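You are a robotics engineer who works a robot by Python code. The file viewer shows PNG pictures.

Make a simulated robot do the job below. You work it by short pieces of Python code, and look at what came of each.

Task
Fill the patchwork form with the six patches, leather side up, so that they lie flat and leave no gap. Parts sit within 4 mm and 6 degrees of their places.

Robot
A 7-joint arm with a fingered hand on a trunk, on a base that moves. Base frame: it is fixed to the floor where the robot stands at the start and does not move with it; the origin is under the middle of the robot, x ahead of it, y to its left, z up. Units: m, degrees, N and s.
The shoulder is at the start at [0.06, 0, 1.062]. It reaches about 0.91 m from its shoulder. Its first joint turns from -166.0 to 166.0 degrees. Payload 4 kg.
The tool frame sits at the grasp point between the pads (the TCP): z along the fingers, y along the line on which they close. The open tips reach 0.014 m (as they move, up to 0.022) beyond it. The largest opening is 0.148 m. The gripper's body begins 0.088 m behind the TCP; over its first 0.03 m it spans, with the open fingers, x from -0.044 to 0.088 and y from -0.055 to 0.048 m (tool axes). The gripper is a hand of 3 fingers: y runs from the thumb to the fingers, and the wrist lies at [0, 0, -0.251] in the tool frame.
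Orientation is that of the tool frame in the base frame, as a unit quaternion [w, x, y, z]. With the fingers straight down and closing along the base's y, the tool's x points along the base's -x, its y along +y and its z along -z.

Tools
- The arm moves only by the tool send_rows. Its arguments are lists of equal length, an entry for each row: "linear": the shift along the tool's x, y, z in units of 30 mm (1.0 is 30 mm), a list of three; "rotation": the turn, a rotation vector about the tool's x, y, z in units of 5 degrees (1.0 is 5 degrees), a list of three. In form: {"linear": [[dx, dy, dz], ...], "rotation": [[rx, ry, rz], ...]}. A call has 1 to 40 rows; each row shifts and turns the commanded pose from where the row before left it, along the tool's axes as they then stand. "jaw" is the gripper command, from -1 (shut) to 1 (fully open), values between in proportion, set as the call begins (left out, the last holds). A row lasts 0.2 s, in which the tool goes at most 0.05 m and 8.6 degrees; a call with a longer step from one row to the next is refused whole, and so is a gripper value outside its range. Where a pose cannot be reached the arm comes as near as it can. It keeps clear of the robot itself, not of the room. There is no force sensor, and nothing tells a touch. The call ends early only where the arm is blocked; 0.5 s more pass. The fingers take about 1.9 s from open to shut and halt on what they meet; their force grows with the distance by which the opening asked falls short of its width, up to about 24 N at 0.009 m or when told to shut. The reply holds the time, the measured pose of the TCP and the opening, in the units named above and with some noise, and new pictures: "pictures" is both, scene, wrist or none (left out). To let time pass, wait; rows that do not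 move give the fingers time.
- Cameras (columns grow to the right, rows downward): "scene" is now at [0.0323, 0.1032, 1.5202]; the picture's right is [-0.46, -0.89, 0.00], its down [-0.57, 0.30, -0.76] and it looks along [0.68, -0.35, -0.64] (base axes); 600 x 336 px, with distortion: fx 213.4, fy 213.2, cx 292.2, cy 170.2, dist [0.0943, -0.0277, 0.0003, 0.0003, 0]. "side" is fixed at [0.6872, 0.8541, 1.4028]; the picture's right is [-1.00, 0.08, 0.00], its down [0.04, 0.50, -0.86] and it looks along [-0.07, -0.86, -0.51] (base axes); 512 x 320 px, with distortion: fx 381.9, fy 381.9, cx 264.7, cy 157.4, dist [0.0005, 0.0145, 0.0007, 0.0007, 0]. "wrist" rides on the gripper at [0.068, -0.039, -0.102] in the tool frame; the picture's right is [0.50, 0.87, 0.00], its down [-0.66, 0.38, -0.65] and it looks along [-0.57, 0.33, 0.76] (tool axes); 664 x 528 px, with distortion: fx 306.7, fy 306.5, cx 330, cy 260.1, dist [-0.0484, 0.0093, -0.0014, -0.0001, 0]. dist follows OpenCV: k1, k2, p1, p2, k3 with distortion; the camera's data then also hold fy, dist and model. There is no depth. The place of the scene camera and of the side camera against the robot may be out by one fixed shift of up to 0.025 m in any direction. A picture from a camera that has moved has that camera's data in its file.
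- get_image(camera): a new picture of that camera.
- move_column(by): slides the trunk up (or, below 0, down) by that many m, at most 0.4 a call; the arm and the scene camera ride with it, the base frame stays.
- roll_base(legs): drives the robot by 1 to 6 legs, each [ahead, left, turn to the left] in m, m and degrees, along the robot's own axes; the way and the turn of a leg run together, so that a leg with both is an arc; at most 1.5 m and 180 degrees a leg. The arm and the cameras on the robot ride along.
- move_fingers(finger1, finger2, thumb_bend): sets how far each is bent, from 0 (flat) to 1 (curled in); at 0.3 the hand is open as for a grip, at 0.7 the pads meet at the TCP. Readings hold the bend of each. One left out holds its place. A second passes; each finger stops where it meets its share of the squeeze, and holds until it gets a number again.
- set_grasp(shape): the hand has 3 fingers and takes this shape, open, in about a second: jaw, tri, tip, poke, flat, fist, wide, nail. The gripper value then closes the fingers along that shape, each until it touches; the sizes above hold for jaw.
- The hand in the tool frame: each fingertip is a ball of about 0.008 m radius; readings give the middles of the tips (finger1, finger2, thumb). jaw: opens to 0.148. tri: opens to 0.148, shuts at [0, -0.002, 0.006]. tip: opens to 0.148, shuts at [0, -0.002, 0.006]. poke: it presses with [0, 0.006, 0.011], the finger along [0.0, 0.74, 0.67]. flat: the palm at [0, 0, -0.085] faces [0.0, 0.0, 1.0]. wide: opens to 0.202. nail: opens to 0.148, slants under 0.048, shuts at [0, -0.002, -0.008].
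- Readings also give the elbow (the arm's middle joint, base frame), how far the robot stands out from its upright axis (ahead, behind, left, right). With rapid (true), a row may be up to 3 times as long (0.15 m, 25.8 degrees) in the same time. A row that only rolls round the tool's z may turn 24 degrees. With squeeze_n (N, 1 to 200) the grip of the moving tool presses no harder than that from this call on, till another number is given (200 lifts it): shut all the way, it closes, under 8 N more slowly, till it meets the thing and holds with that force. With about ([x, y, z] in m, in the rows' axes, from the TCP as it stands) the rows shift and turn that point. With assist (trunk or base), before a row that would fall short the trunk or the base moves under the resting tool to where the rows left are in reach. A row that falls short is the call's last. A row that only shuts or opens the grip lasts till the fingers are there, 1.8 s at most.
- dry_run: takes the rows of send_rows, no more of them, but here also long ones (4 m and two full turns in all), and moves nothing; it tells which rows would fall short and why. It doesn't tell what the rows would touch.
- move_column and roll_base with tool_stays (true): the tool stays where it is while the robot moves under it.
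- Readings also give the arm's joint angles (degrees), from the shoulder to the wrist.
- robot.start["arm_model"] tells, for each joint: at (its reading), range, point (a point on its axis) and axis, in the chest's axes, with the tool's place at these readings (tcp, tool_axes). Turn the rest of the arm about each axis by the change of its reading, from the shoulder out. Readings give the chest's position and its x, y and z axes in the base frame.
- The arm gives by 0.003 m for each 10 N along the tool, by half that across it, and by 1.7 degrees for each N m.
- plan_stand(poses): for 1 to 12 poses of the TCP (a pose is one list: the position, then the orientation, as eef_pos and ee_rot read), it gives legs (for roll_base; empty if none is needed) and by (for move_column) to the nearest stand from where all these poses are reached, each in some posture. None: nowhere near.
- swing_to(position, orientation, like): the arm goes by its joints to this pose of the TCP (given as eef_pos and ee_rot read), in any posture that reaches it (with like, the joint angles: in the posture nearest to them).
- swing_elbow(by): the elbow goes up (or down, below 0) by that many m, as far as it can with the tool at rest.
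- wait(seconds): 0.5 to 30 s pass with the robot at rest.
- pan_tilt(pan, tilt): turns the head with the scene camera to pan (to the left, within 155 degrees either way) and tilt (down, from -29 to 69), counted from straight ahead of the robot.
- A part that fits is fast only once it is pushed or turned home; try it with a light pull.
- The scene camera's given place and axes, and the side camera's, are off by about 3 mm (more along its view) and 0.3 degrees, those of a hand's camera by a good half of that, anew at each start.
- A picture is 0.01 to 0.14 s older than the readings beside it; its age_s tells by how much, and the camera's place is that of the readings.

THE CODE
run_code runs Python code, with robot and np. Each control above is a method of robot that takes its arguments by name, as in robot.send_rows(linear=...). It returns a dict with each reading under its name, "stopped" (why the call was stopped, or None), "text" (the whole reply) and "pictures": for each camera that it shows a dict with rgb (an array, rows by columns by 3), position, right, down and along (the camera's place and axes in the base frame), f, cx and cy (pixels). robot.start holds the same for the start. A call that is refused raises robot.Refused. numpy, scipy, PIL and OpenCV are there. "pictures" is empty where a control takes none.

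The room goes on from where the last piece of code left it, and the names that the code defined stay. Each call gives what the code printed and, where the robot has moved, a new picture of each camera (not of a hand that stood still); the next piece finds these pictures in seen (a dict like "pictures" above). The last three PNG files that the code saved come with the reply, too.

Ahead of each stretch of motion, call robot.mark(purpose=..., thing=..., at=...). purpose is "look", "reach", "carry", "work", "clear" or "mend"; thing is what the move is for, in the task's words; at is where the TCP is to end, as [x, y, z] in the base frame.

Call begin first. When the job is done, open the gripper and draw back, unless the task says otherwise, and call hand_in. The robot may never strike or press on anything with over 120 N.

Request:
begin()

```text
The code runs in /workdir/runs/start0.
t: 0.0
eef_pos: [0.2123, -0.2554, 1.1082]
ee_rot: [0.001, 0.0, 1.0, 0.0]
finger_gap: 0.1481
shape: jaw
bend: [0.3, 0.3, 0.3]
fingertips: [[0.0705, 0.0402, 0.0056], [-0.0707, 0.0405, 0.0065], [0.0002, -0.0824, 0.006]]
joint angles: [3.2, -16.4, -45.1, 114.4, -11.8, 77.7, -134.5]
elbow: [-0.0122, -0.0212, 1.395]
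trunk travel left (down, up): [-0.497, 0.093]
robot x, y, heading: [0.0035, -0.0015, -0.1]
stands out: [0.296, 0.285, 0.31, 0.345]
chest position: [-0.0007, -0.0003, 1.0625]
chest axes: [[1.0, 0.0, 0.0], [0.0, 1.0, 0.0], [0.0, 0.0, 1.0]]
head pan, tilt: [-27.3, 40.2]
at 0 s; pictures: scene, wrist, side
```

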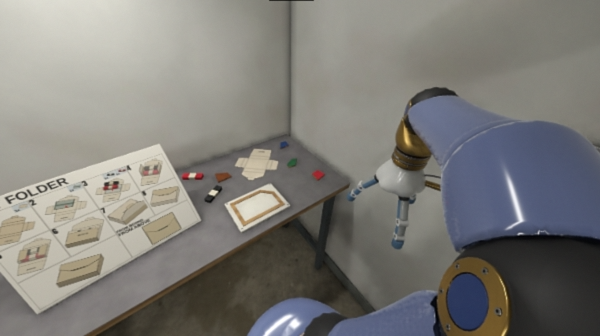

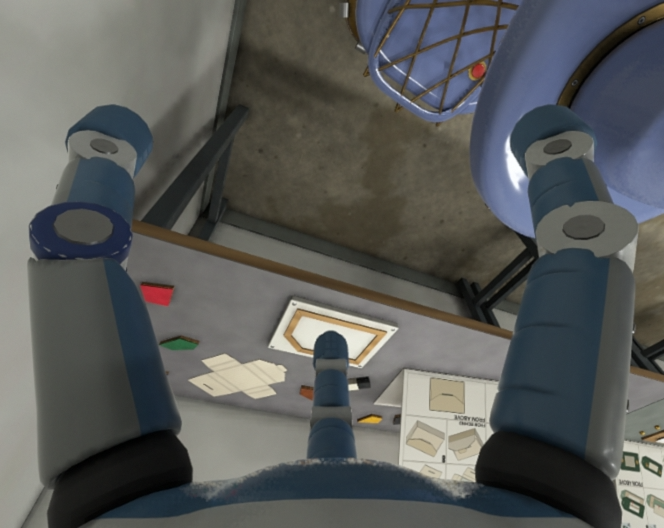

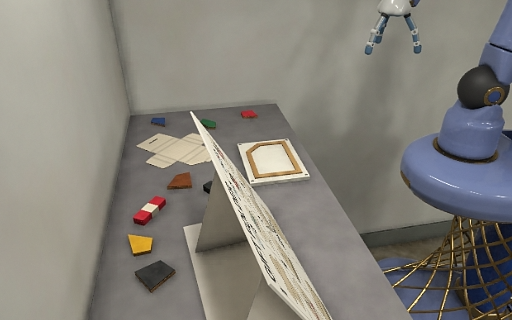

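```python
import cv2, json
from PIL import Image
s=robot.start
for k,v in s.items():
    if k not in('pictures',): print(k, v)
for c,p in s['pictures'].items():
    print(c,{k:(v if k!='rgb' else v.shape) for k,v in p.items()})
def up(img,box,k,name):
    x0,y0,x1,y1=box
    im=cv2.resize(img[y0:y1,x0:x1],None,fx=k,fy=k,interpolation=cv2.INTER_CUBIC)
    Image.fromarray(im).save(name)
up(s['pictures']['scene']['rgb'],(140,120,360,250),5,'a.png')
up(s['pictures']['side']['rgb'],(100,90,340,310),4,'b.png')
up(s['pictures']['wrist']['rgb'],(120,250,460,460),3,'c.png')
```

```text
stopped None
text t: 0.0
eef_pos: [0.2123, -0.2554, 1.1082]
ee_rot: [0.001, 0.0, 1.0, 0.0]
finger_gap: 0.1481
shape: jaw
bend: [0.3, 0.3, 0.3]
fingertips: [[0.0705, 0.0402, 0.0056], [-0.0707, 0.0405, 0.0065], [0.0002, -0.0824, 0.006]]
joint angles: [3.2, -16.4, -45.1, 114.4, -11.8, 77.7, -134.5]
elbow: [-0.0122, -0.0212, 1.395]
trunk travel left (down, up): [-0.497, 0.093]
robot x, y, heading: [0.0035, -0.0015, -0.1]
stands out: [0.296, 0.285, 0.31, 0.345]
chest position: [-0.0007, -0.0003, 1.0625]
chest axes: [[1.0, 0.0, 0.0], [0.0, 1.0, 0.0], [0.0, 0.0, 1.0]]
head pan, tilt: [-27.3, 40.2]
t 0.0
eef_pos [0.2123, -0.2554, 1.1082]
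ee_rot [0.001, 0.0, 1.0, 0.0]
finger_gap 0.1481
shape jaw
bend [0.3, 0.3, 0.3]
fingertips [[0.0705, 0.0402, 0.0056], [-0.0707, 0.0405, 0.0065], [0.0002, -0.0824, 0.006]]
joint angles [3.2, -16.4, -45.1, 114.4, -11.8, 77.7, -134.5]
elbow [-0.0122, -0.0212, 1.395]
trunk travel left (down, up) [-0.497, 0.093]
robot x, y, heading [0.0035, -0.0015, -0.1]
stands out [0.296, 0.285, 0.31, 0.345]
chest position [-0.0007, -0.0003, 1.0625]
chest axes [[1.0, 0.0, 0.0], [0.0, 1.0, 0.0], [0.0, 0.0, 1.0]]
head pan, tilt [-27.3, 40.2]
arm_model {'at': [3.19, -16.42, -45.12, 114.36, -11.83, 77.66, -134.54], 'range': [[-164.0, 164.0], [-84.0, 118.0], [-147.0, 147.0], [2.0, 147.0], [-164.0, 164.0], [-115.0, 115.0], [-172.0, 172.0]], 'point': [[0.06, 0.0, -0.1617], [0.06, 0.0, 0.0002], [0.0315, 0.0016, 0.0971], [-0.0117, -0.0219, 0.3303], [0.0605, -0.1036, 0.3431], [0.2136, -0.2543, 0.2961], [0.2136, -0.2542, 0.2261]], 'axis': [[0.0, 0.0, -1.0], [0.0556, 0.9985, 0.0], [-0.2823, 0.0157, 0.9592], [0.7179, 0.6667, 0.2003], [0.6962, -0.6853, -0.2139], [0.7015, 0.7126, 0.0], [-0.0001, 0.0001, -1.0]], 'slides': [False, False, False, False, False, False, False], 'tcp': [0.2136, -0.2542, 0.0454], 'tool_axes': [[-1.0, 0.0001, 0.0001], [0.0001, 1.0, 0.0001], [-0.0001, 0.0001, -1.0]]}
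scene {'position': array([0.0323, 0.1032, 1.5202]), 'right': array([-0.4588, -0.8885,  0.    ]), 'down': array([-0.573 ,  0.2959, -0.7643]), 'along': array([ 0.6791, -0.3507, -0.6449]), 'f': 213.4, 'cx': 292.2, 'cy': 170.2, 'fy': 213.2, 'dist': array([ 0.0943, -0.0277,  0.0003,  0.0003,  0.    ]), 'model': 'radial', 'age_s': 0.034, 'rgb': (336, 600, 3)}
wrist {'position': array([ 0.144 , -0.2949,  1.2088]), 'right': array([-5.000e-01,  8.661e-01,  7.000e-04]), 'down': array([0.6552, 0.3778, 0.6543]), 'along': array([ 0.5664,  0.3275, -0.7563]), 'f': 306.7, 'cx': 330.0, 'cy': 260.1, 'fy': 306.5, 'dist': array([-0.0484,  0.0093, -0.0014, -0.0001,  0.    ]), 'model': 'radial', 'age_s': 0.037, 'rgb': (528, 664, 3)}
side {'position': array([0.6872, 0.8541, 1.4028]), 'right': array([-0.9966,  0.083 ,  0.    ]), 'down': array([ 0.0419,  0.5037, -0.8629]), 'along': array([-0.0716, -0.8599, -0.5054]), 'f': 381.9, 'cx': 264.7, 'cy': 157.4, 'fy': 381.9, 'dist': array([0.0005, 0.0145, 0.0007, 0.0007, 0.    ]), 'model': 'radial', 'age_s': 0.062, 'rgb': (320, 512, 3)}
at 0 s; pictures: a.png, b.png, c.png
```

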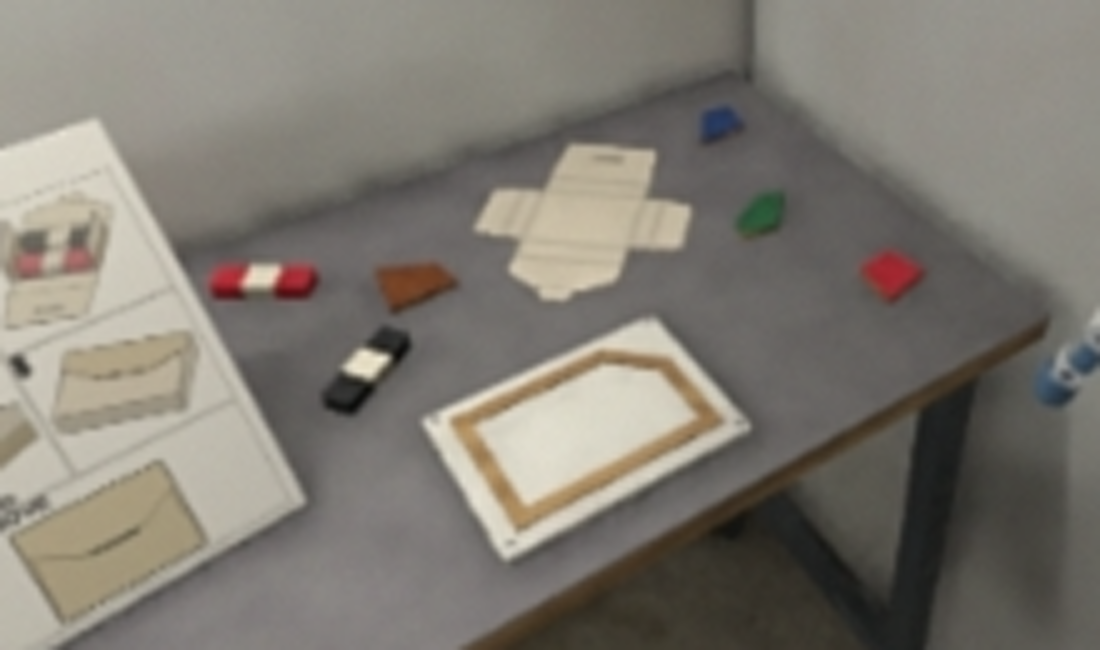

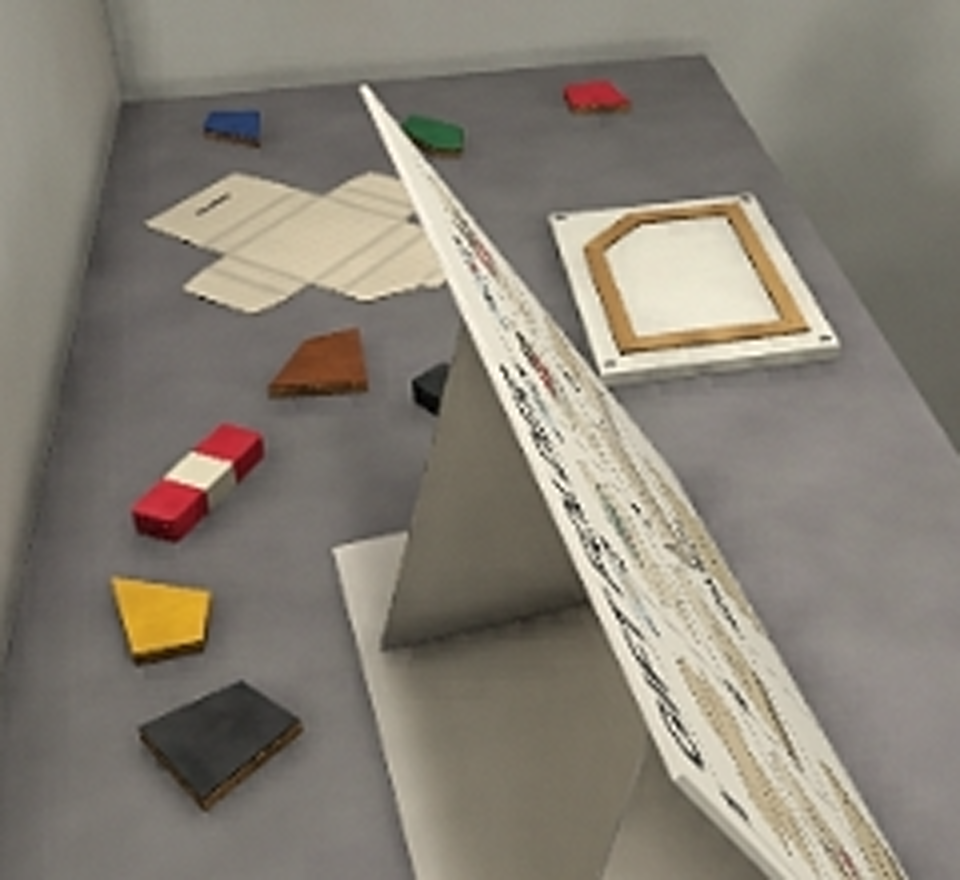

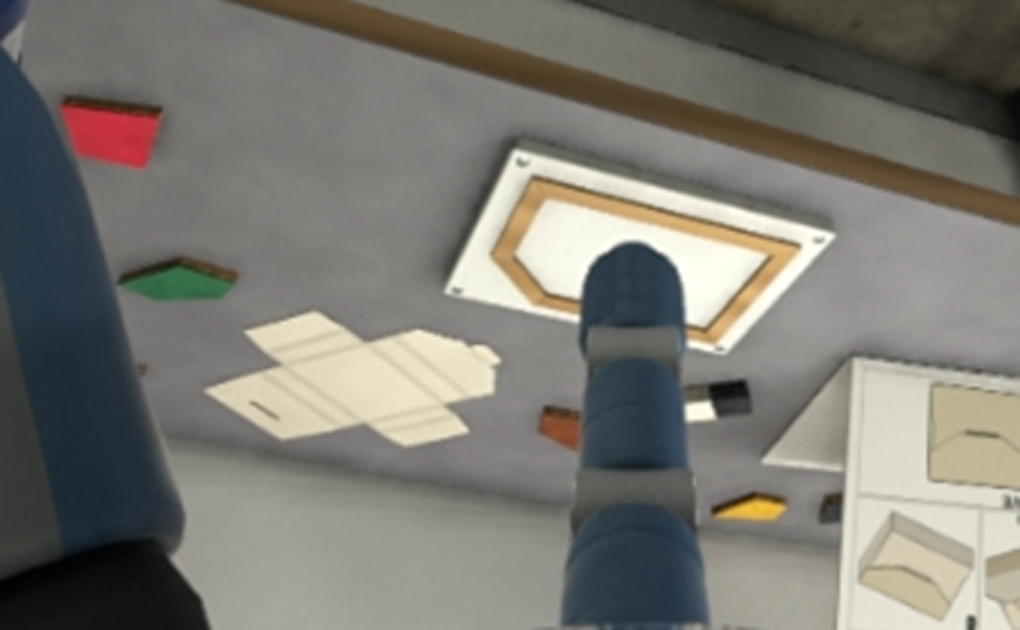

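```python
def K(p): return np.array([[p['f'],0,p['cx']],[0,p.get('fy',p['f']),p['cy']],[0,0,1]])
def Rc(p):
    R=np.array([p['right'],p['down'],p['along']],float)
    u,_,vt=np.linalg.svd(R); return u@vt
def ray(p,uv):
    uv=np.array(uv,float).reshape(-1,1,2)
    n=cv2.undistortPointsIter(uv,K(p),np.array(p['dist'],float),None,None,(cv2.TERM_CRITERIA_COUNT|cv2.TERM_CRITERIA_EPS,50,1e-9)).reshape(-1,2)
    d=np.c_[n,np.ones(len(n))]@Rc(p)
    return d/np.linalg.norm(d,axis=1,keepdims=True)
def onz(p,uv,z):
    d=ray(p,uv); o=np.array(p['position'])
    return o+d*((z-o[2])/d[:,2])[:,None]
def proj(p,X):
    X=np.array(X,float).reshape(-1,3)
    Y=(X-np.array(p['position']))@Rc(p).T
    x=Y[:,0]/Y[:,2]; y=Y[:,1]/Y[:,2]
    k1,k2,p1,p2,k3=p['dist']; r2=x*x+y*y
    f=1+k1*r2+k2*r2*r2+k3*r2**3
    xd=x*f+2*p1*x*y+p2*(r2+2*x*x); yd=y*f+p1*(r2+2*y*y)+2*p2*x*y
    return np.c_[p['f']*xd+p['cx'],p.get('fy',p['f'])*yd+p['cy']]
def tri(obs):
    A=np.zeros((3,3));b=np.zeros(3)
    for p,uv in obs:
        d=ray(p,uv)[0];M=np.eye(3)-np.outer(d,d);A+=M;b+=M@np.array(p['position'])
    X=np.linalg.solve(A,b)
    return X,[np.round(proj(p,X)[0]-uv,1) for p,uv in obs]
P0=s['pictures']
sc,sd,wr=P0['scene'],P0['side'],P0['wrist']
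def a(u,v): return np.array([140+(u+.5)/5-.5,120+(v+.5)/5-.5])
def b(u,v): return np.array([100+(u+.5)/4-.5,90+(v+.5)/4-.5])
def c(u,v): return np.array([120+(u+.5)/3-.5,250+(v+.5)/3-.5])
for n,A_,B_,C_ in [('fr',a(750,427),b(752,195),c(516,147)),('br',a(652,317),b(549,212),c(445,293)),('fl',a(508,558),b(840,347),c(835,236)),('bl',a(423,418),b(602,375),c(723,353)),('red',a(892,272),b(595,93),c(112,132)),('green',a(762,213),b(433,131),c(180,283))]:
    print(n,tri([(sc,A_),(sd,B_),(wr,C_)]), tri([(sc,A_),(wr,C_)])[0],tri([(sd,B_),(wr,C_)])[0])
```

```text
fr (array([ 0.53021491, -0.15206032,  0.86274534]), [array([2.2, 0.8]), array([1.3, 3.3]), array([-2.1,  8.2])]) [ 0.54348949 -0.14969231  0.84178191] [ 0.52507549 -0.15942858  0.86153117]
br (array([ 0.68366458, -0.13136483,  0.86533203]), [array([1.8, 0.2]), array([1.1, 3.6]), array([-1.2,  6.4])]) [ 0.70239425 -0.12872277  0.84415166] [ 0.68027005 -0.13818366  0.86410856]
fl (array([0.50159773, 0.05562534, 0.8641019 ]), [array([1.7, 1.2]), array([1.7, 2.6]), array([-2.3,  6.2])]) [0.50609529 0.06087039 0.85379548] [0.49688844 0.04893561 0.86191755]
bl (array([0.65620376, 0.07644551, 0.86440775]), [array([1.9, 1.2]), array([0.9, 3. ]), array([-1.1,  6. ])]) [0.66913769 0.0835556  0.84923226] [0.65172679 0.0692848  0.86109827]
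red (array([ 0.64080815, -0.35833089,  0.85896847]), [array([2.1, 0.5]), array([0.6, 3.1]), array([-1.4,  8. ])]) [ 0.6729916  -0.36922838  0.8249454 ] [ 0.63666375 -0.36527646  0.85758369]
green (array([ 0.77709661, -0.29069832,  0.85948119]), [array([1.8, 0.4]), array([0.6, 3.3]), array([-1. ,  6.7])]) [ 0.81011776 -0.2961497   0.83055508] [ 0.77384099 -0.29756878  0.85787436]
at 0 s; pictures: none, as the robot has not moved
```

```python
from scipy.optimize import least_squares
from scipy.spatial.transform import Rotation as Rot
obs=[(a(750,427),b(752,195),c(516,147)),(a(652,317),b(549,212),c(445,293)),(a(508,558),b(840,347),c(835,236)),(a(423,418),b(602,375),c(723,353)),(a(892,272),b(595,93),c(112,132)),(a(762,213),b(433,131),c(180,283)),(a(570,144),b(147,222),c(283,440)) ,(a(655,150),b(236,173),c(206,391))]
def shifted(p,d):
    q=dict(p); q['position']=np.array(p['position'])+d; return q
def res(x,two):
    r=[]
    d1=x[:3]; d2=x[3:6] if two else x[:3]
    for A_,B_,C_ in obs:
        X,e=tri([(shifted(sc,d1),A_),(shifted(sd,d2),B_),(wr,C_)])
        for p,uv in [(shifted(sc,d1),A_),(shifted(sd,d2),B_),(wr,C_)]: r+=list(proj(p,X)[0]-uv)
    return np.r_[r,x/0.03]
for two in (0,1):
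    o=least_squares(res,np.zeros(6),args=(two,)); print(o.x.round(4),np.std(o.fun))
    d1=o.x[:3]; d2=o.x[3:] if two else d1
    for A_,B_,C_ in obs: print(tri([(shifted(sc,d1),A_),(shifted(sd,d2),B_),(wr,C_)]))
    if not two: SH=d1.copy()
```

```text
[-0.0211 -0.0131 -0.0139  0.      0.      0.    ] 0.5872005778851612
(array([ 0.51179786, -0.15724625,  0.86081636]), [array([ 0.1, -1. ]), array([0.9, 1. ]), array([-0.1,  0.1])])
(array([ 0.6627765 , -0.13721751,  0.86324407]), [array([ 0.1, -1.2]), array([1. , 1.2]), array([ 0.2, -0.3])])
(array([0.48444726, 0.04746139, 0.86107785]), [array([-0.4, -0.9]), array([0.8, 0.2]), array([-0.3, -1.2])])
(array([0.63682996, 0.06754993, 0.86128047]), [array([ 0.1, -0.5]), array([0.3, 0.4]), array([ 0.3, -0.2])])
(array([ 0.6198763 , -0.35951049,  0.85802685]), [array([ 0.2, -0.8]), array([0.7, 1. ]), array([0.1, 0.3])])
(array([ 0.7542178 , -0.29348926,  0.85806795]), [array([ 0.2, -0.8]), array([0.7, 1.2]), array([0.1, 0.3])])
(array([ 0.95775697, -0.16638009,  0.85416428]), [array([ 0.3, -0.4]), array([0.3, 0.8]), array([0.4, 0.2])])
(array([ 0.90577404, -0.24311312,  0.85385983]), [array([ 0.2, -0.4]), array([0.2, 0.6]), array([0.4, 0.2])])
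[-0.0225 -0.0065 -0.0044 -0.0123  0.0085 -0.0133] 0.33868187933996413
(array([ 0.51948516, -0.15467712,  0.85391142]), [array([-0. , -0.2]), array([0.3, 0.3]), array([-0.3,  0.2])])
(array([ 0.67320621, -0.13421292,  0.8566389 ]), [array([ 0. , -0.5]), array([0.3, 0.4]), array([ 0.1, -0.2])])
(array([0.49181037, 0.05441974, 0.85413433]), [array([-0.6, -0.1]), array([ 0.1, -0.5]), array([-0.4, -1.1])])
(array([0.64691322, 0.07482532, 0.85465428]), [array([0.1, 0.3]), array([-0.5, -0.4]), array([ 0.3, -0.1])])
(array([ 0.62941931, -0.36103103,  0.85127619]), [array([ 0.1, -0.1]), array([0.1, 0.3]), array([-0.1,  0.4])])
(array([ 0.76621235, -0.29361361,  0.85148074]), [array([ 0.1, -0.1]), array([0.2, 0.4]), array([-0. ,  0.4])])
(array([ 0.97340692, -0.16397233,  0.8476905 ]), [array([0.3, 0.2]), array([-0.4, -0.1]), array([0.3, 0.3])])
(array([ 0.92048591, -0.24220509,  0.84733757]), [array([0.2, 0.3]), array([-0.4, -0.2]), array([0.3, 0.3])])
at 0 s; pictures: none, as the robot has not moved
```

```python
def top(p,z,box,res=0.001,grid=0.05,interp=cv2.INTER_CUBIC):
    # box: x0,x1,y0,y1 ; picture: up=+x, left=+y
    x0,x1,y0,y1=box
    xs=np.arange(x1,x0,-res); ys=np.arange(y1,y0,-res)
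    X,Y=np.meshgrid(xs,ys,indexing='ij')
    W=np.c_[X.ravel(),Y.ravel(),np.full(X.size,z)]
    uv=proj(p,W).astype(np.float32)
    dep=(W-np.array(p['position']))@np.array(p['along']); nn=np.linalg.norm(W-np.array(p['position']),axis=1)
    uv[dep<0.45*nn]=-100
    uv=uv.reshape(*X.shape,2)
    im=cv2.remap(p['rgb'],uv[...,0],uv[...,1],interp).copy()
    if grid:
        for x in np.arange(np.ceil(x0/grid)*grid,x1,grid):
            r=int(round((x1-x)/res)); cv2.line(im,(0,r),(12,r),(255,255,0),1); cv2.putText(im,'%.2f'%x,(14,r+4),0,0.4,(255,255,0),1)
            for y in np.arange(np.ceil(y0/grid)*grid,y1,grid):
                cv2.circle(im,(int(round((y1-y)/res)),r),1,(0,255,255),-1)
        for y in np.arange(np.ceil(y0/grid)*grid,y1,grid):
            q=int(round((y1-y)/res)); cv2.line(im,(q,0),(q,12),(255,255,0),1); cv2.putText(im,'%.2f'%y,(q-15,24),0,0.4,(255,255,0),1)
    return im
def save(im,n): Image.fromarray(im).save(n)
D1=o.x[:3].copy();D2=o.x[3:].copy()
box=(0.35,1.1,-0.55,0.65)
save(top(shifted(sc,D1),0.853,box),'a.png');save(top(shifted(sd,D2),0.853,box),'b.png');save(top(wr,0.853,box),'c.png')
```

```text
at 0 s; pictures: a.png, b.png, c.png
```

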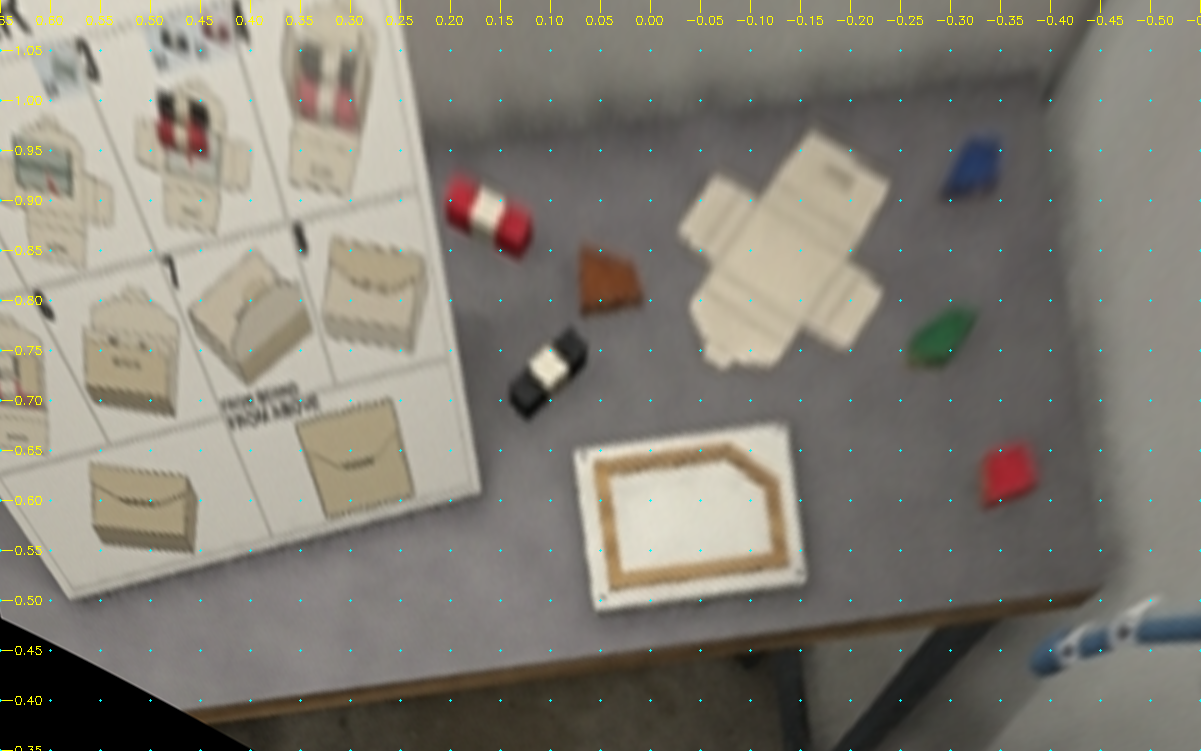

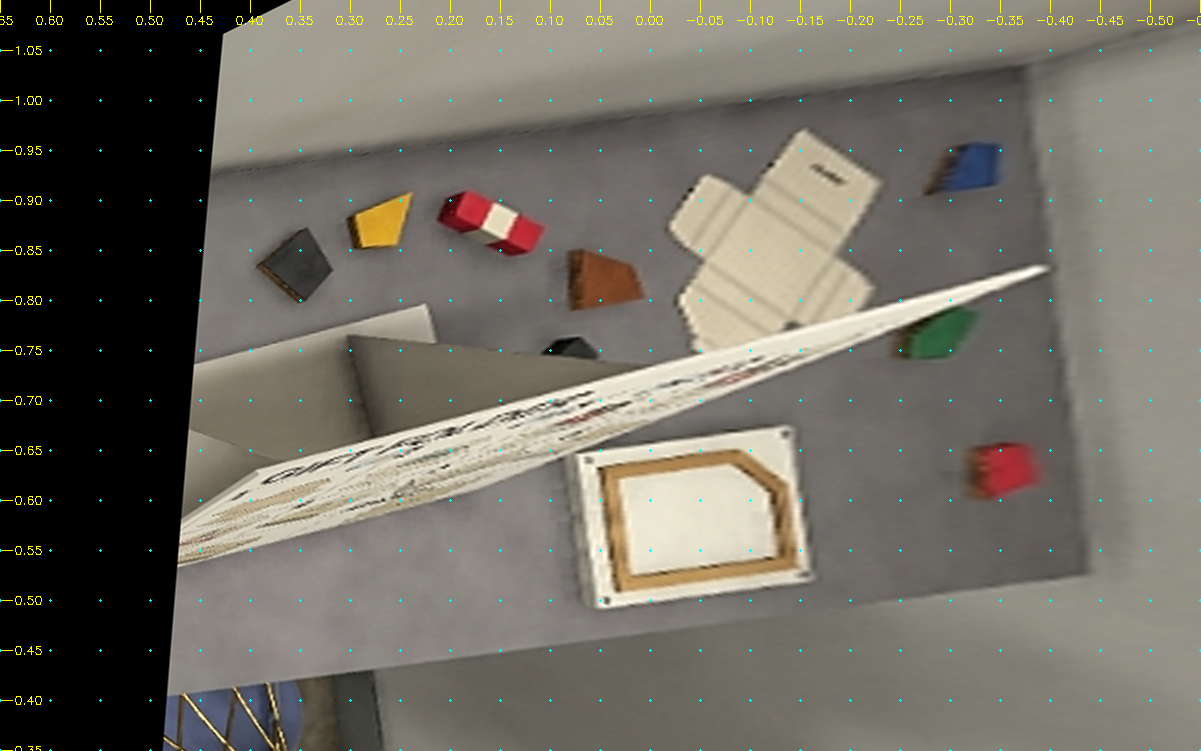

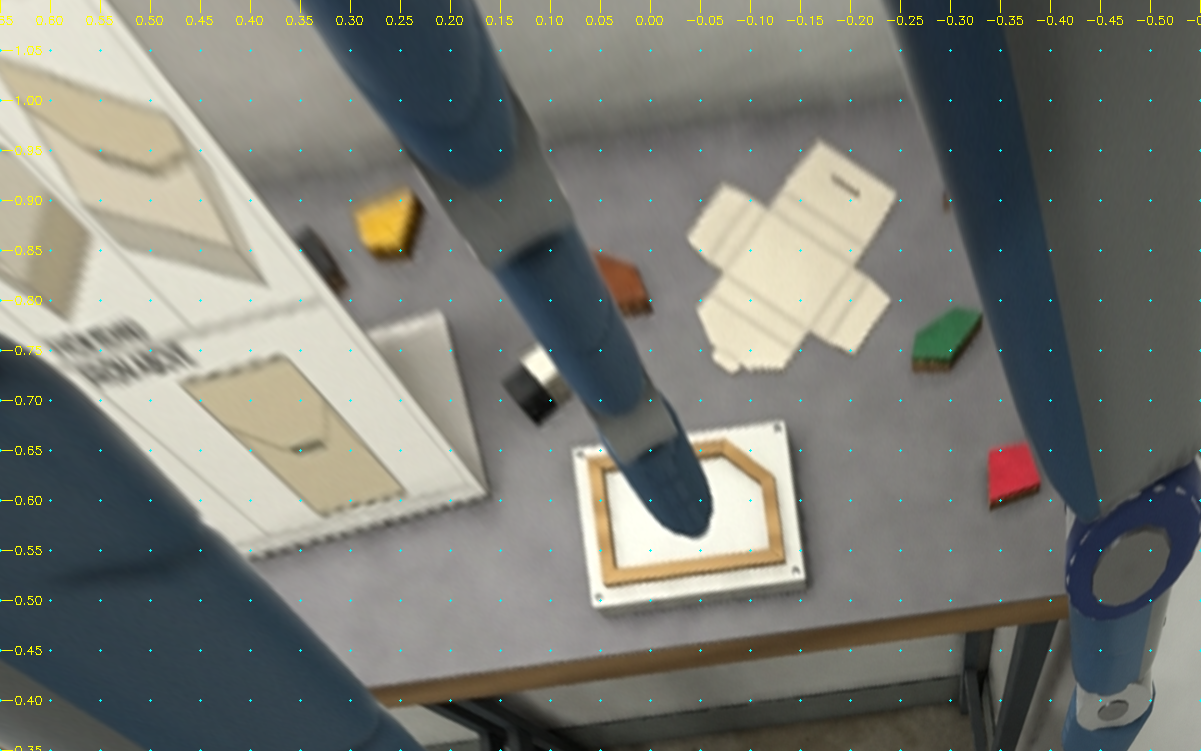

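```python
def avg(cam,n=8):
    ims=[]
    for i in range(n):
        r=robot.get_image(camera=cam); p=r['pictures'][cam]; ims.append(p['rgb'].astype(np.float32))
    q=dict(p); q['rgb']=np.clip(np.mean(ims,0)+.5,0,255).astype(np.uint8); q['f32']=np.mean(ims,0)
    print(cam,np.std(ims,0).mean(),r.get('t'))
    return q
sdA=avg('side');scA=avg('scene');wrA=avg('wrist')
up(sdA['rgb'],(0,0,512,320),3,'a.png')
up(sdA['rgb'],(120,160,220,300),8,'b.png')
up(sdA['rgb'],(140,100,320,195),8,'c.png')
print(tri([(shifted(sc,D1),np.array([160,144.])),(shifted(sd,D2),np.array([190.5,111.]))]))
```

```text
side 0.7082842 None
scene 0.6911655 None
wrist 5.1685658 None
(array([0.75749512, 0.20522823, 1.10979076]), [array([0. , 0.4]), array([-0.4, -0.6])])
at 0 s; pictures: a.png, b.png, c.png
```

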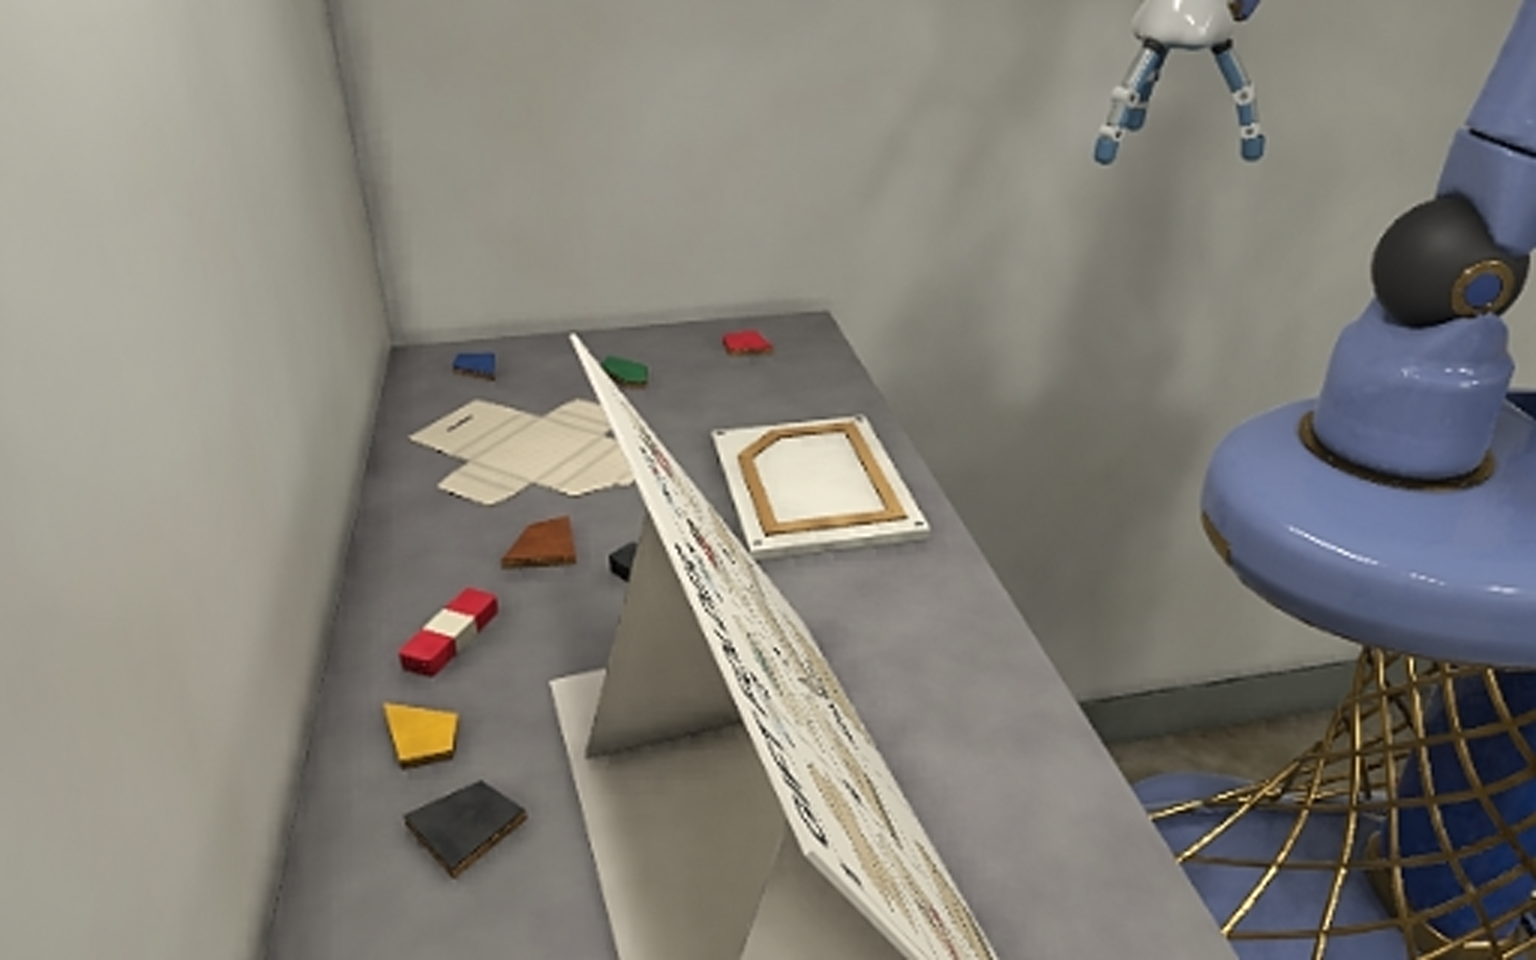

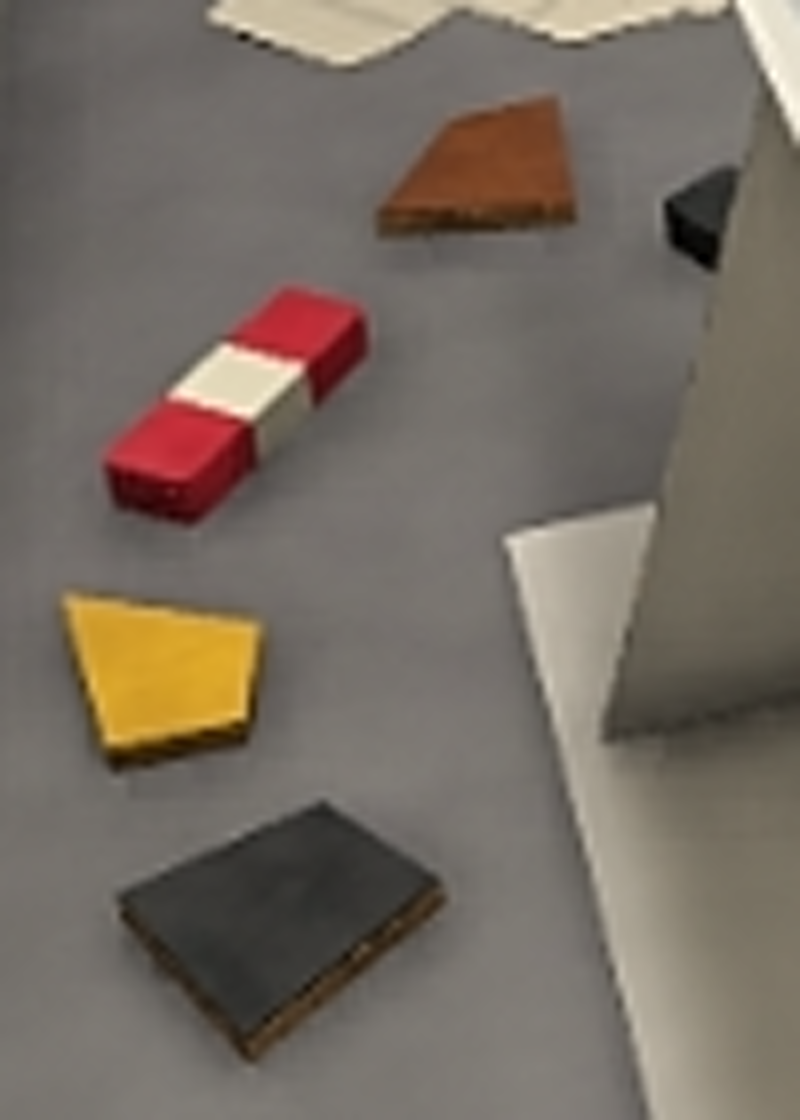

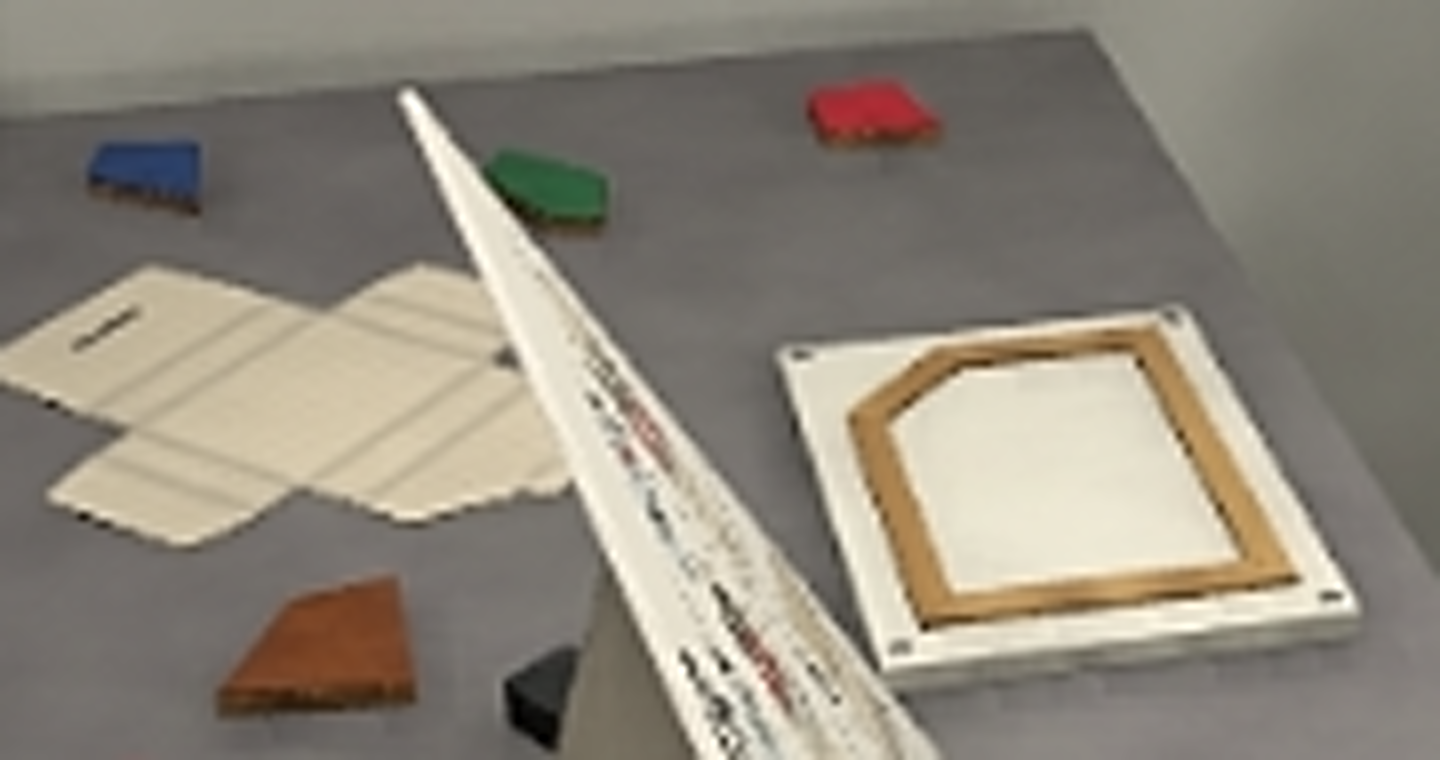

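```python
S=shifted(sdA,D2); C=shifted(scA,D1)
def b1(u,v): return [120+(u+.5)/8-.5,160+(v+.5)/8-.5]
def b2(u,v): return [140+(u+.5)/8-.5,100+(v+.5)/8-.5]
def desc(n,P):
    P=np.array(P)[:,:2]
    A=0.5*np.sum(P[:,0]*np.roll(P[:,1],-1)-P[:,1]*np.roll(P[:,0],-1))
    if A<0: P=P[::-1]
    e=np.roll(P,-1,0)-P; L=np.linalg.norm(e,axis=1)
    h=np.degrees(np.arctan2(e[:,1],e[:,0])); ang=180-((h-np.roll(h,1))%360)
    print(n,'area %.0f'%(abs(A)*1e6),'c',P.mean(0).round(4)); 
    for i in range(len(P)): print('   v',P[i].round(4),'ang %.1f'%ang[i],'edge %.1f'%(L[i]*1e3),'dir %.1f'%h[i])
    return P
poly={}
zt=0.853
poly['brown']=desc('brown',onz(S,[b1(378,210),b1(450,122),b1(557,95),b1(578,200)],zt))
poly['yellow']=desc('yellow',onz(S,[b1(61,592),b1(266,624),b1(248,720),b1(106,752)],zt))
poly['black']=desc('black',onz(S,[b1(117,897),b1(325,799),b1(448,880),b1(249,1035)],zt))
poly['blue']=desc('blue',onz(S,[b2(88,172),b2(103,143),b2(200,142),b2(201,197)],zt))
poly['red']=desc('red',onz(S,[b2(806,90),b2(890,78),b2(942,122),b2(824,128)],zt))
poly['form']=desc('form',onz(S,[b2(888,422),b2(965,360),b2(1140,342),b2(1243,562),b2(950,594)],0.857))
print(onz(S,[[268,283]],1.11))
for nm,bx in [('a.png',(0.7,0.82,-0.36,-0.22)),('b.png',(0.57,0.69,-0.43,-0.29)),('c.png',(0.87,0.99,-0.39,-0.25))]:
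    save(np.hstack([top(p,0.852,bx,0.0003,0.02) for p in (C,S,wrA)]),nm)
```

```text
brown area 2579 c [0.8194 0.0401]
   v [0.79   0.0675] ang 79.5 edge 62.9 dir -79.2
   v [0.8018 0.0057] ang 78.5 edge 35.6 dir 22.3
   v [0.8348 0.0192] ang 130.8 edge 51.3 dir 71.5
   v [0.851  0.0678] ang 71.1 edge 61.0 dir -179.7
yellow area 2005 c [0.8752 0.2692]
   v [0.8851 0.2968] ang 97.8 edge 33.5 dir -165.9
   v [0.8526 0.2887] ang 101.8 edge 34.6 dir -87.7
   v [0.854  0.2541] ang 109.3 edge 57.5 dir -16.9
   v [0.909  0.2373] ang 51.2 edge 64.2 dir 111.9
black area 2628 c [0.8338 0.3483]
   v [0.8355 0.3868] ang 83.5 edge 56.4 dir -132.5
   v [0.7974 0.3453] ang 88.7 edge 42.9 dir -41.2
   v [0.8297 0.3171] ang 106.6 edge 50.8 dir 32.2
   v [0.8727 0.3441] ang 81.2 edge 56.6 dir 131.0
blue area 1858 c [ 0.9334 -0.3266]
   v [ 0.9066 -0.2914] ang 52.1 edge 55.6 dir -81.6
   v [ 0.9148 -0.3464] ang 101.8 edge 40.9 dir -3.4
   v [ 0.9555 -0.3488] ang 89.1 edge 29.0 dir 87.5
   v [ 0.9568 -0.3198] ang 117.0 edge 57.7 dir 150.5
red area 2080 c [ 0.6321 -0.3624]
   v [ 0.6508 -0.3387] ang 96.7 edge 50.7 dir -177.7
   v [ 0.6001 -0.3407] ang 70.5 edge 53.3 dir -68.2
   v [ 0.6199 -0.3902] ang 96.6 edge 38.8 dir 15.2
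   v [ 0.6574 -0.38  ] ang 96.2 edge 41.8 dir 99.0
form area 14651 c [ 0.5866 -0.0511]
   v [0.6227 0.0384] ang 90.4 edge 97.4 dir -173.3
   v [0.526  0.0271] ang 91.1 edge 155.0 dir -84.5
   v [ 0.5409 -0.1272] ang 88.1 edge 66.1 dir 7.4
   v [ 0.6064 -0.1186] ang 132.4 edge 53.1 dir 55.1
   v [ 0.6368 -0.0751] ang 138.0 edge 114.3 dir 97.1
[[0.65134634 0.61682328 1.11      ]]
at 0 s; pictures: a.png, b.png, c.png
```

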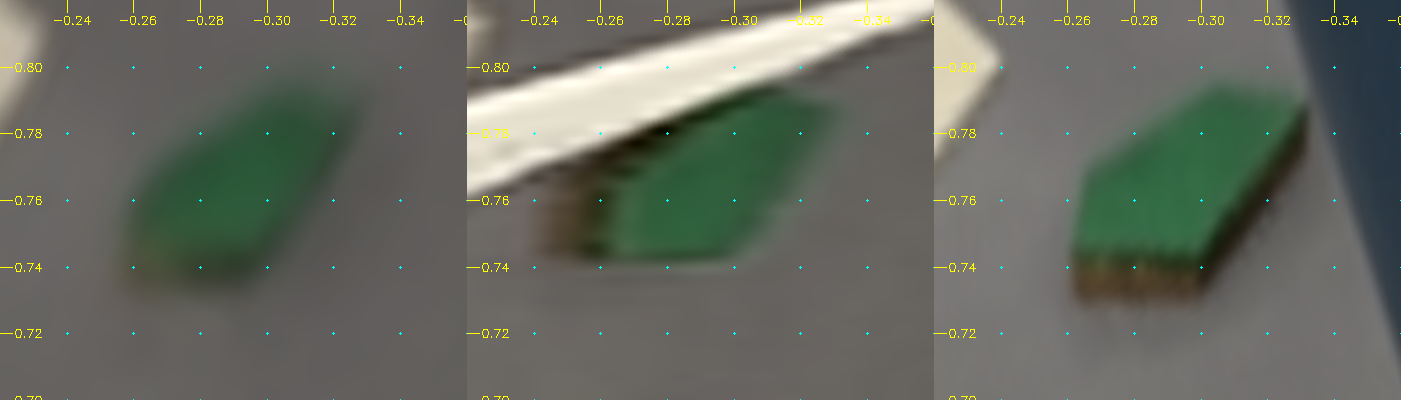

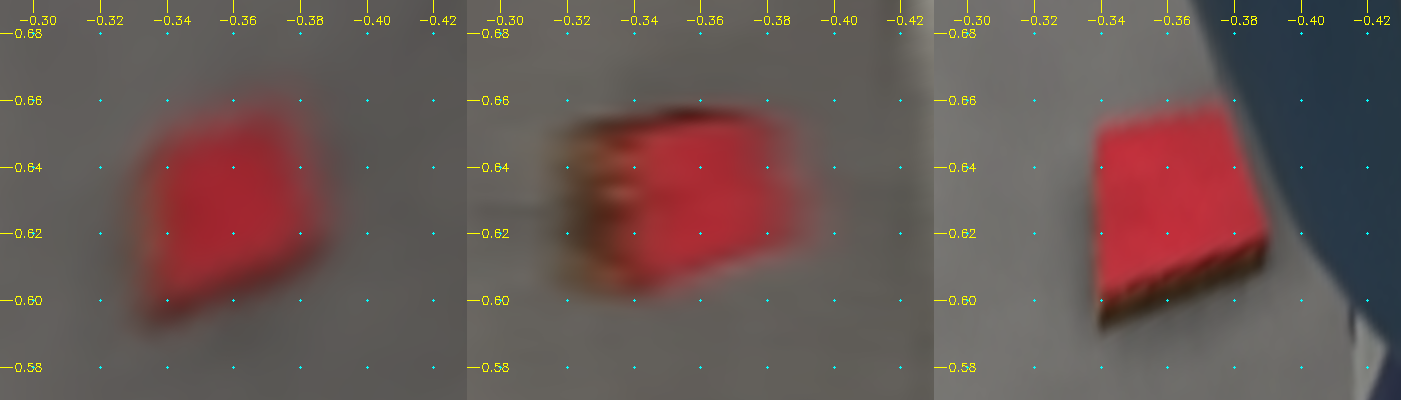

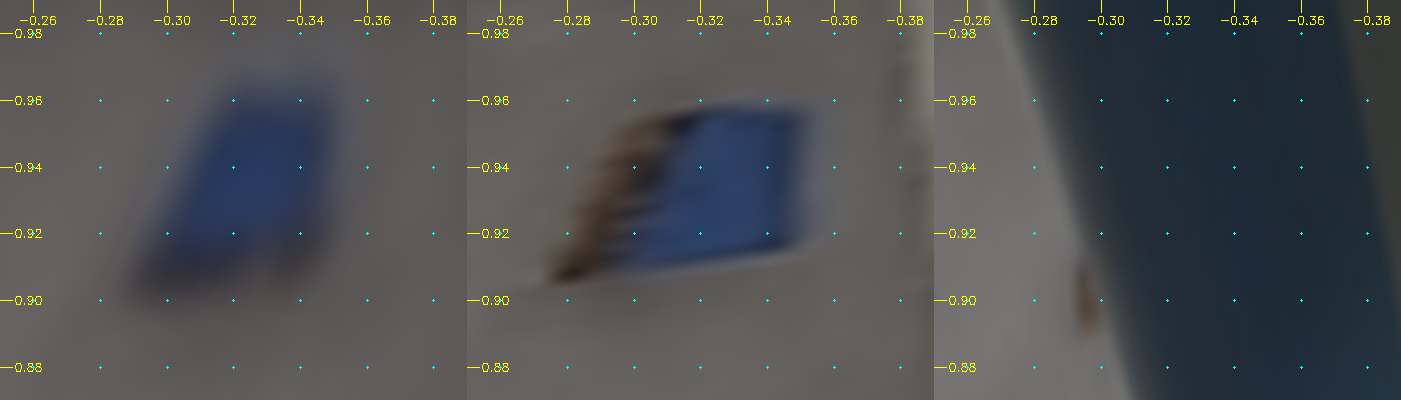

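```python
poly['green']=desc('green',[(0.743,-0.261), (0.7435,-0.299), (0.791,-0.333), (0.795,-0.305), (0.768,-0.264)])
names=['red','green','blue','brown','yellow','black']
def cen(P):
    x,y=P[:,0],P[:,1]; cr=x*np.roll(y,-1)-y*np.roll(x,-1); A=cr.sum()/2
    return np.array([((x+np.roll(x,-1))*cr).sum(),((y+np.roll(y,-1))*cr).sum()])/(6*A)
def R2(t): return np.array([[np.cos(t),-np.sin(t)],[np.sin(t),np.cos(t)]])
def normals(P):
    e=np.roll(P,-1,0)-P; e/=np.linalg.norm(e,axis=1,keepdims=True); return np.c_[e[:,1],-e[:,0]]
def sep(P,Q):
    n=normals(P); s1=((Q[None]-P[:,None])*n[:,None]).sum(-1).min(1).max()
    n=normals(Q); s2=((P[None]-Q[:,None])*n[:,None]).sum(-1).min(1).max()
    return max(s1,s2)
def inside(P,F):
    n=normals(F); return -((P[None]-F[:,None])*n[:,None]).sum(-1).max(1)
def solve(poly,tol=0.003):
    F=poly['form']; nF=normals(F); cand={}
    for nm in names:
        P=poly[nm]-cen(poly[nm]); L=[]
        for i in range(len(P)):
            e=P[(i+1)%len(P)]-P[i]
            for j in range(len(F)):
                f=F[(j+1)%len(F)]-F[j]; fl=np.linalg.norm(f)
                t=np.arctan2(f[1],f[0])-np.arctan2(e[1],e[0]); Q=P@R2(t).T
                for u in np.arange(0,fl,0.002):
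                    c_=F[j]+f/fl*u-nF[j]*0.001-Q[i]
                    if inside(Q+c_,F).min()>-0.002: L.append((c_[0],c_[1],t))
        cand[nm]=np.array(L)
    V={nm:np.array([(poly[nm]-cen(poly[nm]))@R2(t).T+[x,y] for x,y,t in cand[nm]]) for nm in names}
    def sepm(A,B):
        def one(A,B):
            N=np.array([normals(p) for p in A]); d=(A*N).sum(-1)
            return (np.einsum('aik,bjk->abij',N,B).min(3)-d[:,None,:]).max(2)
        return np.maximum(one(A,B),one(B,A).T)
    M={(i,j):sepm(V[names[i]],V[names[j]]) for i in range(6) for j in range(i+1,6)}
    print({k:len(v) for k,v in cand.items()})
    sols=[]
    def rec(ch,masks,cost):
        k=len(ch)
        if k==6: sols.append((cost,list(ch))); return
        for i in np.nonzero(masks[k])[0]:
            nm=list(masks); ok=True
            for j in range(k+1,6):
                nm[j]=masks[j]&(M[k,j][i]>-tol)
                if not nm[j].any(): ok=False;break
            if ok: rec(ch+[i],nm,cost+sum(min(0,M[q,k][ch[q],i]-0.001)**2 for q in range(k)))
    rec([],[np.ones(len(cand[n]),bool) for n in names],0)
    sols.sort(key=lambda z:z[0])
    return [(c_,np.array([cand[n][i] for n,i in zip(names,ch)])) for c_,ch in sols]
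import time; t0=time.time()
sols=solve(poly,0.0015); print(len(sols),time.time()-t0)
uniq=[]
for c_,X in sols:
    if all(np.abs(X[:,:2]-Y[:,:2]).max()>0.008 or np.abs(np.sin((X[:,2]-Y[:,2])/2)).max()>0.15 for _,Y in uniq): uniq.append((c_,X))
    if len(uniq)>=8: break
COL=dict(red=(220,40,50),green=(40,140,70),blue=(50,80,200),brown=(160,85,40),yellow=(235,185,30),black=(60,60,60))
def drawsol(poly,X,k=2500):
    F=poly['form'];c0=cen(F); im=np.full((int(.14*k),int(.19*k),3),255,np.uint8)
    f=lambda P: np.c_[im.shape[1]/2-(P[:,1]-c0[1])*k,im.shape[0]/2-(P[:,0]-c0[0])*k]
    for n,(x,y,t) in zip(names,X):
        cv2.fillPoly(im,[(f((poly[n]-cen(poly[n]))@R2(t).T+[x,y])*16).astype(np.int32)],COL[n],cv2.LINE_AA,4)
    cv2.polylines(im,[(f(F)*16).astype(np.int32)],True,(0,0,0),1,cv2.LINE_AA,4)
    return im
print([round(c_*1e6,1) for c_,_ in uniq])
if uniq:
    ims=[drawsol(poly,X) for _,X in uniq]; 
    while len(ims)%3: ims.append(ims[0]*0)
    save(np.vstack([np.hstack(ims[i:i+3]) for i in range(0,len(ims),3)]),'a.png')
```

```text
green area 2182 c [ 0.7681 -0.2924]
   v [ 0.743 -0.261] ang 82.4 edge 38.0 dir -89.2
   v [ 0.7435 -0.299 ] ang 126.3 edge 58.4 dir -35.6
   v [ 0.791 -0.333] ang 62.5 edge 28.3 dir 81.9
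   v [ 0.795 -0.305] ang 138.5 edge 49.1 dir 123.4
   v [ 0.768 -0.264] ang 130.2 edge 25.2 dir 173.2
{'red': 507, 'green': 523, 'blue': 465, 'brown': 404, 'yellow': 453, 'black': 455}
1056 469.05668926239014
[np.float64(2.9), np.float64(6.9), np.float64(9.9)]
at 0 s; pictures: a.png
```

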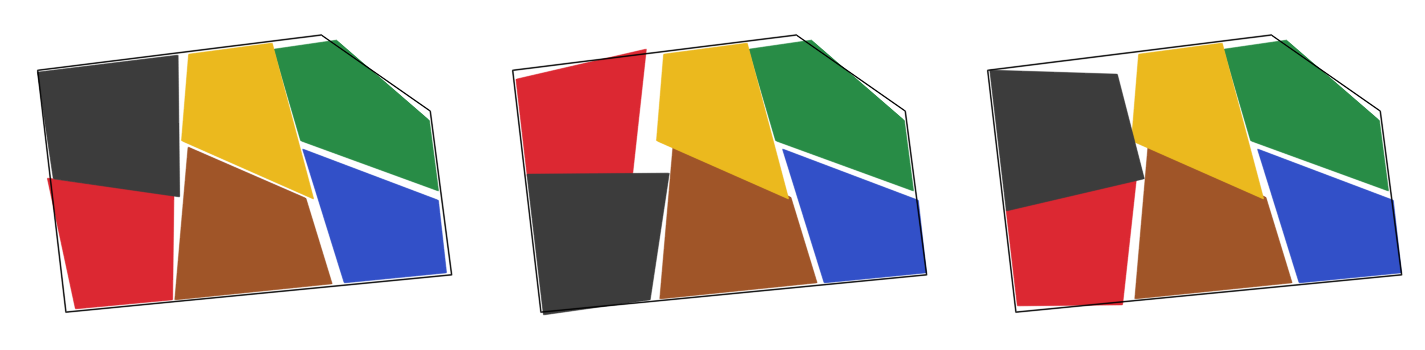

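```python
X0=uniq[0][1]; print(dict(zip(names,np.c_[X0[:,:2],np.degrees(X0[:,2])].round(3).tolist())))
for i in range(4):
    r=robot.get_image(camera='wrist'); p=r['pictures']['wrist']; print(p['position'],p['along'],p['right'],list(r.keys()))
print(r['text'])
up(wrA['rgb'],(0,0,664,528),2,'a.png')
up(scA['rgb'],(0,0,600,336),2.5,'b.png')
print([m for m in dir(robot) if not m.startswith('_')])
```

```text
{'red': [0.554, 0.007, -99.708], 'green': [0.606, -0.089, -74.42], 'blue': [0.561, -0.097, -81.104], 'brown': [0.557, -0.044, -5.271], 'yellow': [0.605, -0.044, 262.982], 'black': [0.601, 0.007, 229.634]}
[ 0.144  -0.2949  1.2088] [ 0.5664  0.3275 -0.7563] [-5.000e-01  8.661e-01  7.000e-04] ['stopped', 'text', 'taken', 'pictures']
[ 0.144  -0.2949  1.2088] [ 0.5664  0.3275 -0.7563] [-5.000e-01  8.661e-01  7.000e-04] ['stopped', 'text', 'taken', 'pictures']
[ 0.144  -0.2949  1.2088] [ 0.5664  0.3275 -0.7563] [-5.000e-01  8.661e-01  7.000e-04] ['stopped', 'text', 'taken', 'pictures']
[ 0.144  -0.2949  1.2088] [ 0.5664  0.3275 -0.7563] [-5.000e-01  8.661e-01  7.000e-04] ['stopped', 'text', 'taken', 'pictures']
taken
['Refused', 'start']
at 0 s; pictures: a.png, b.png
```

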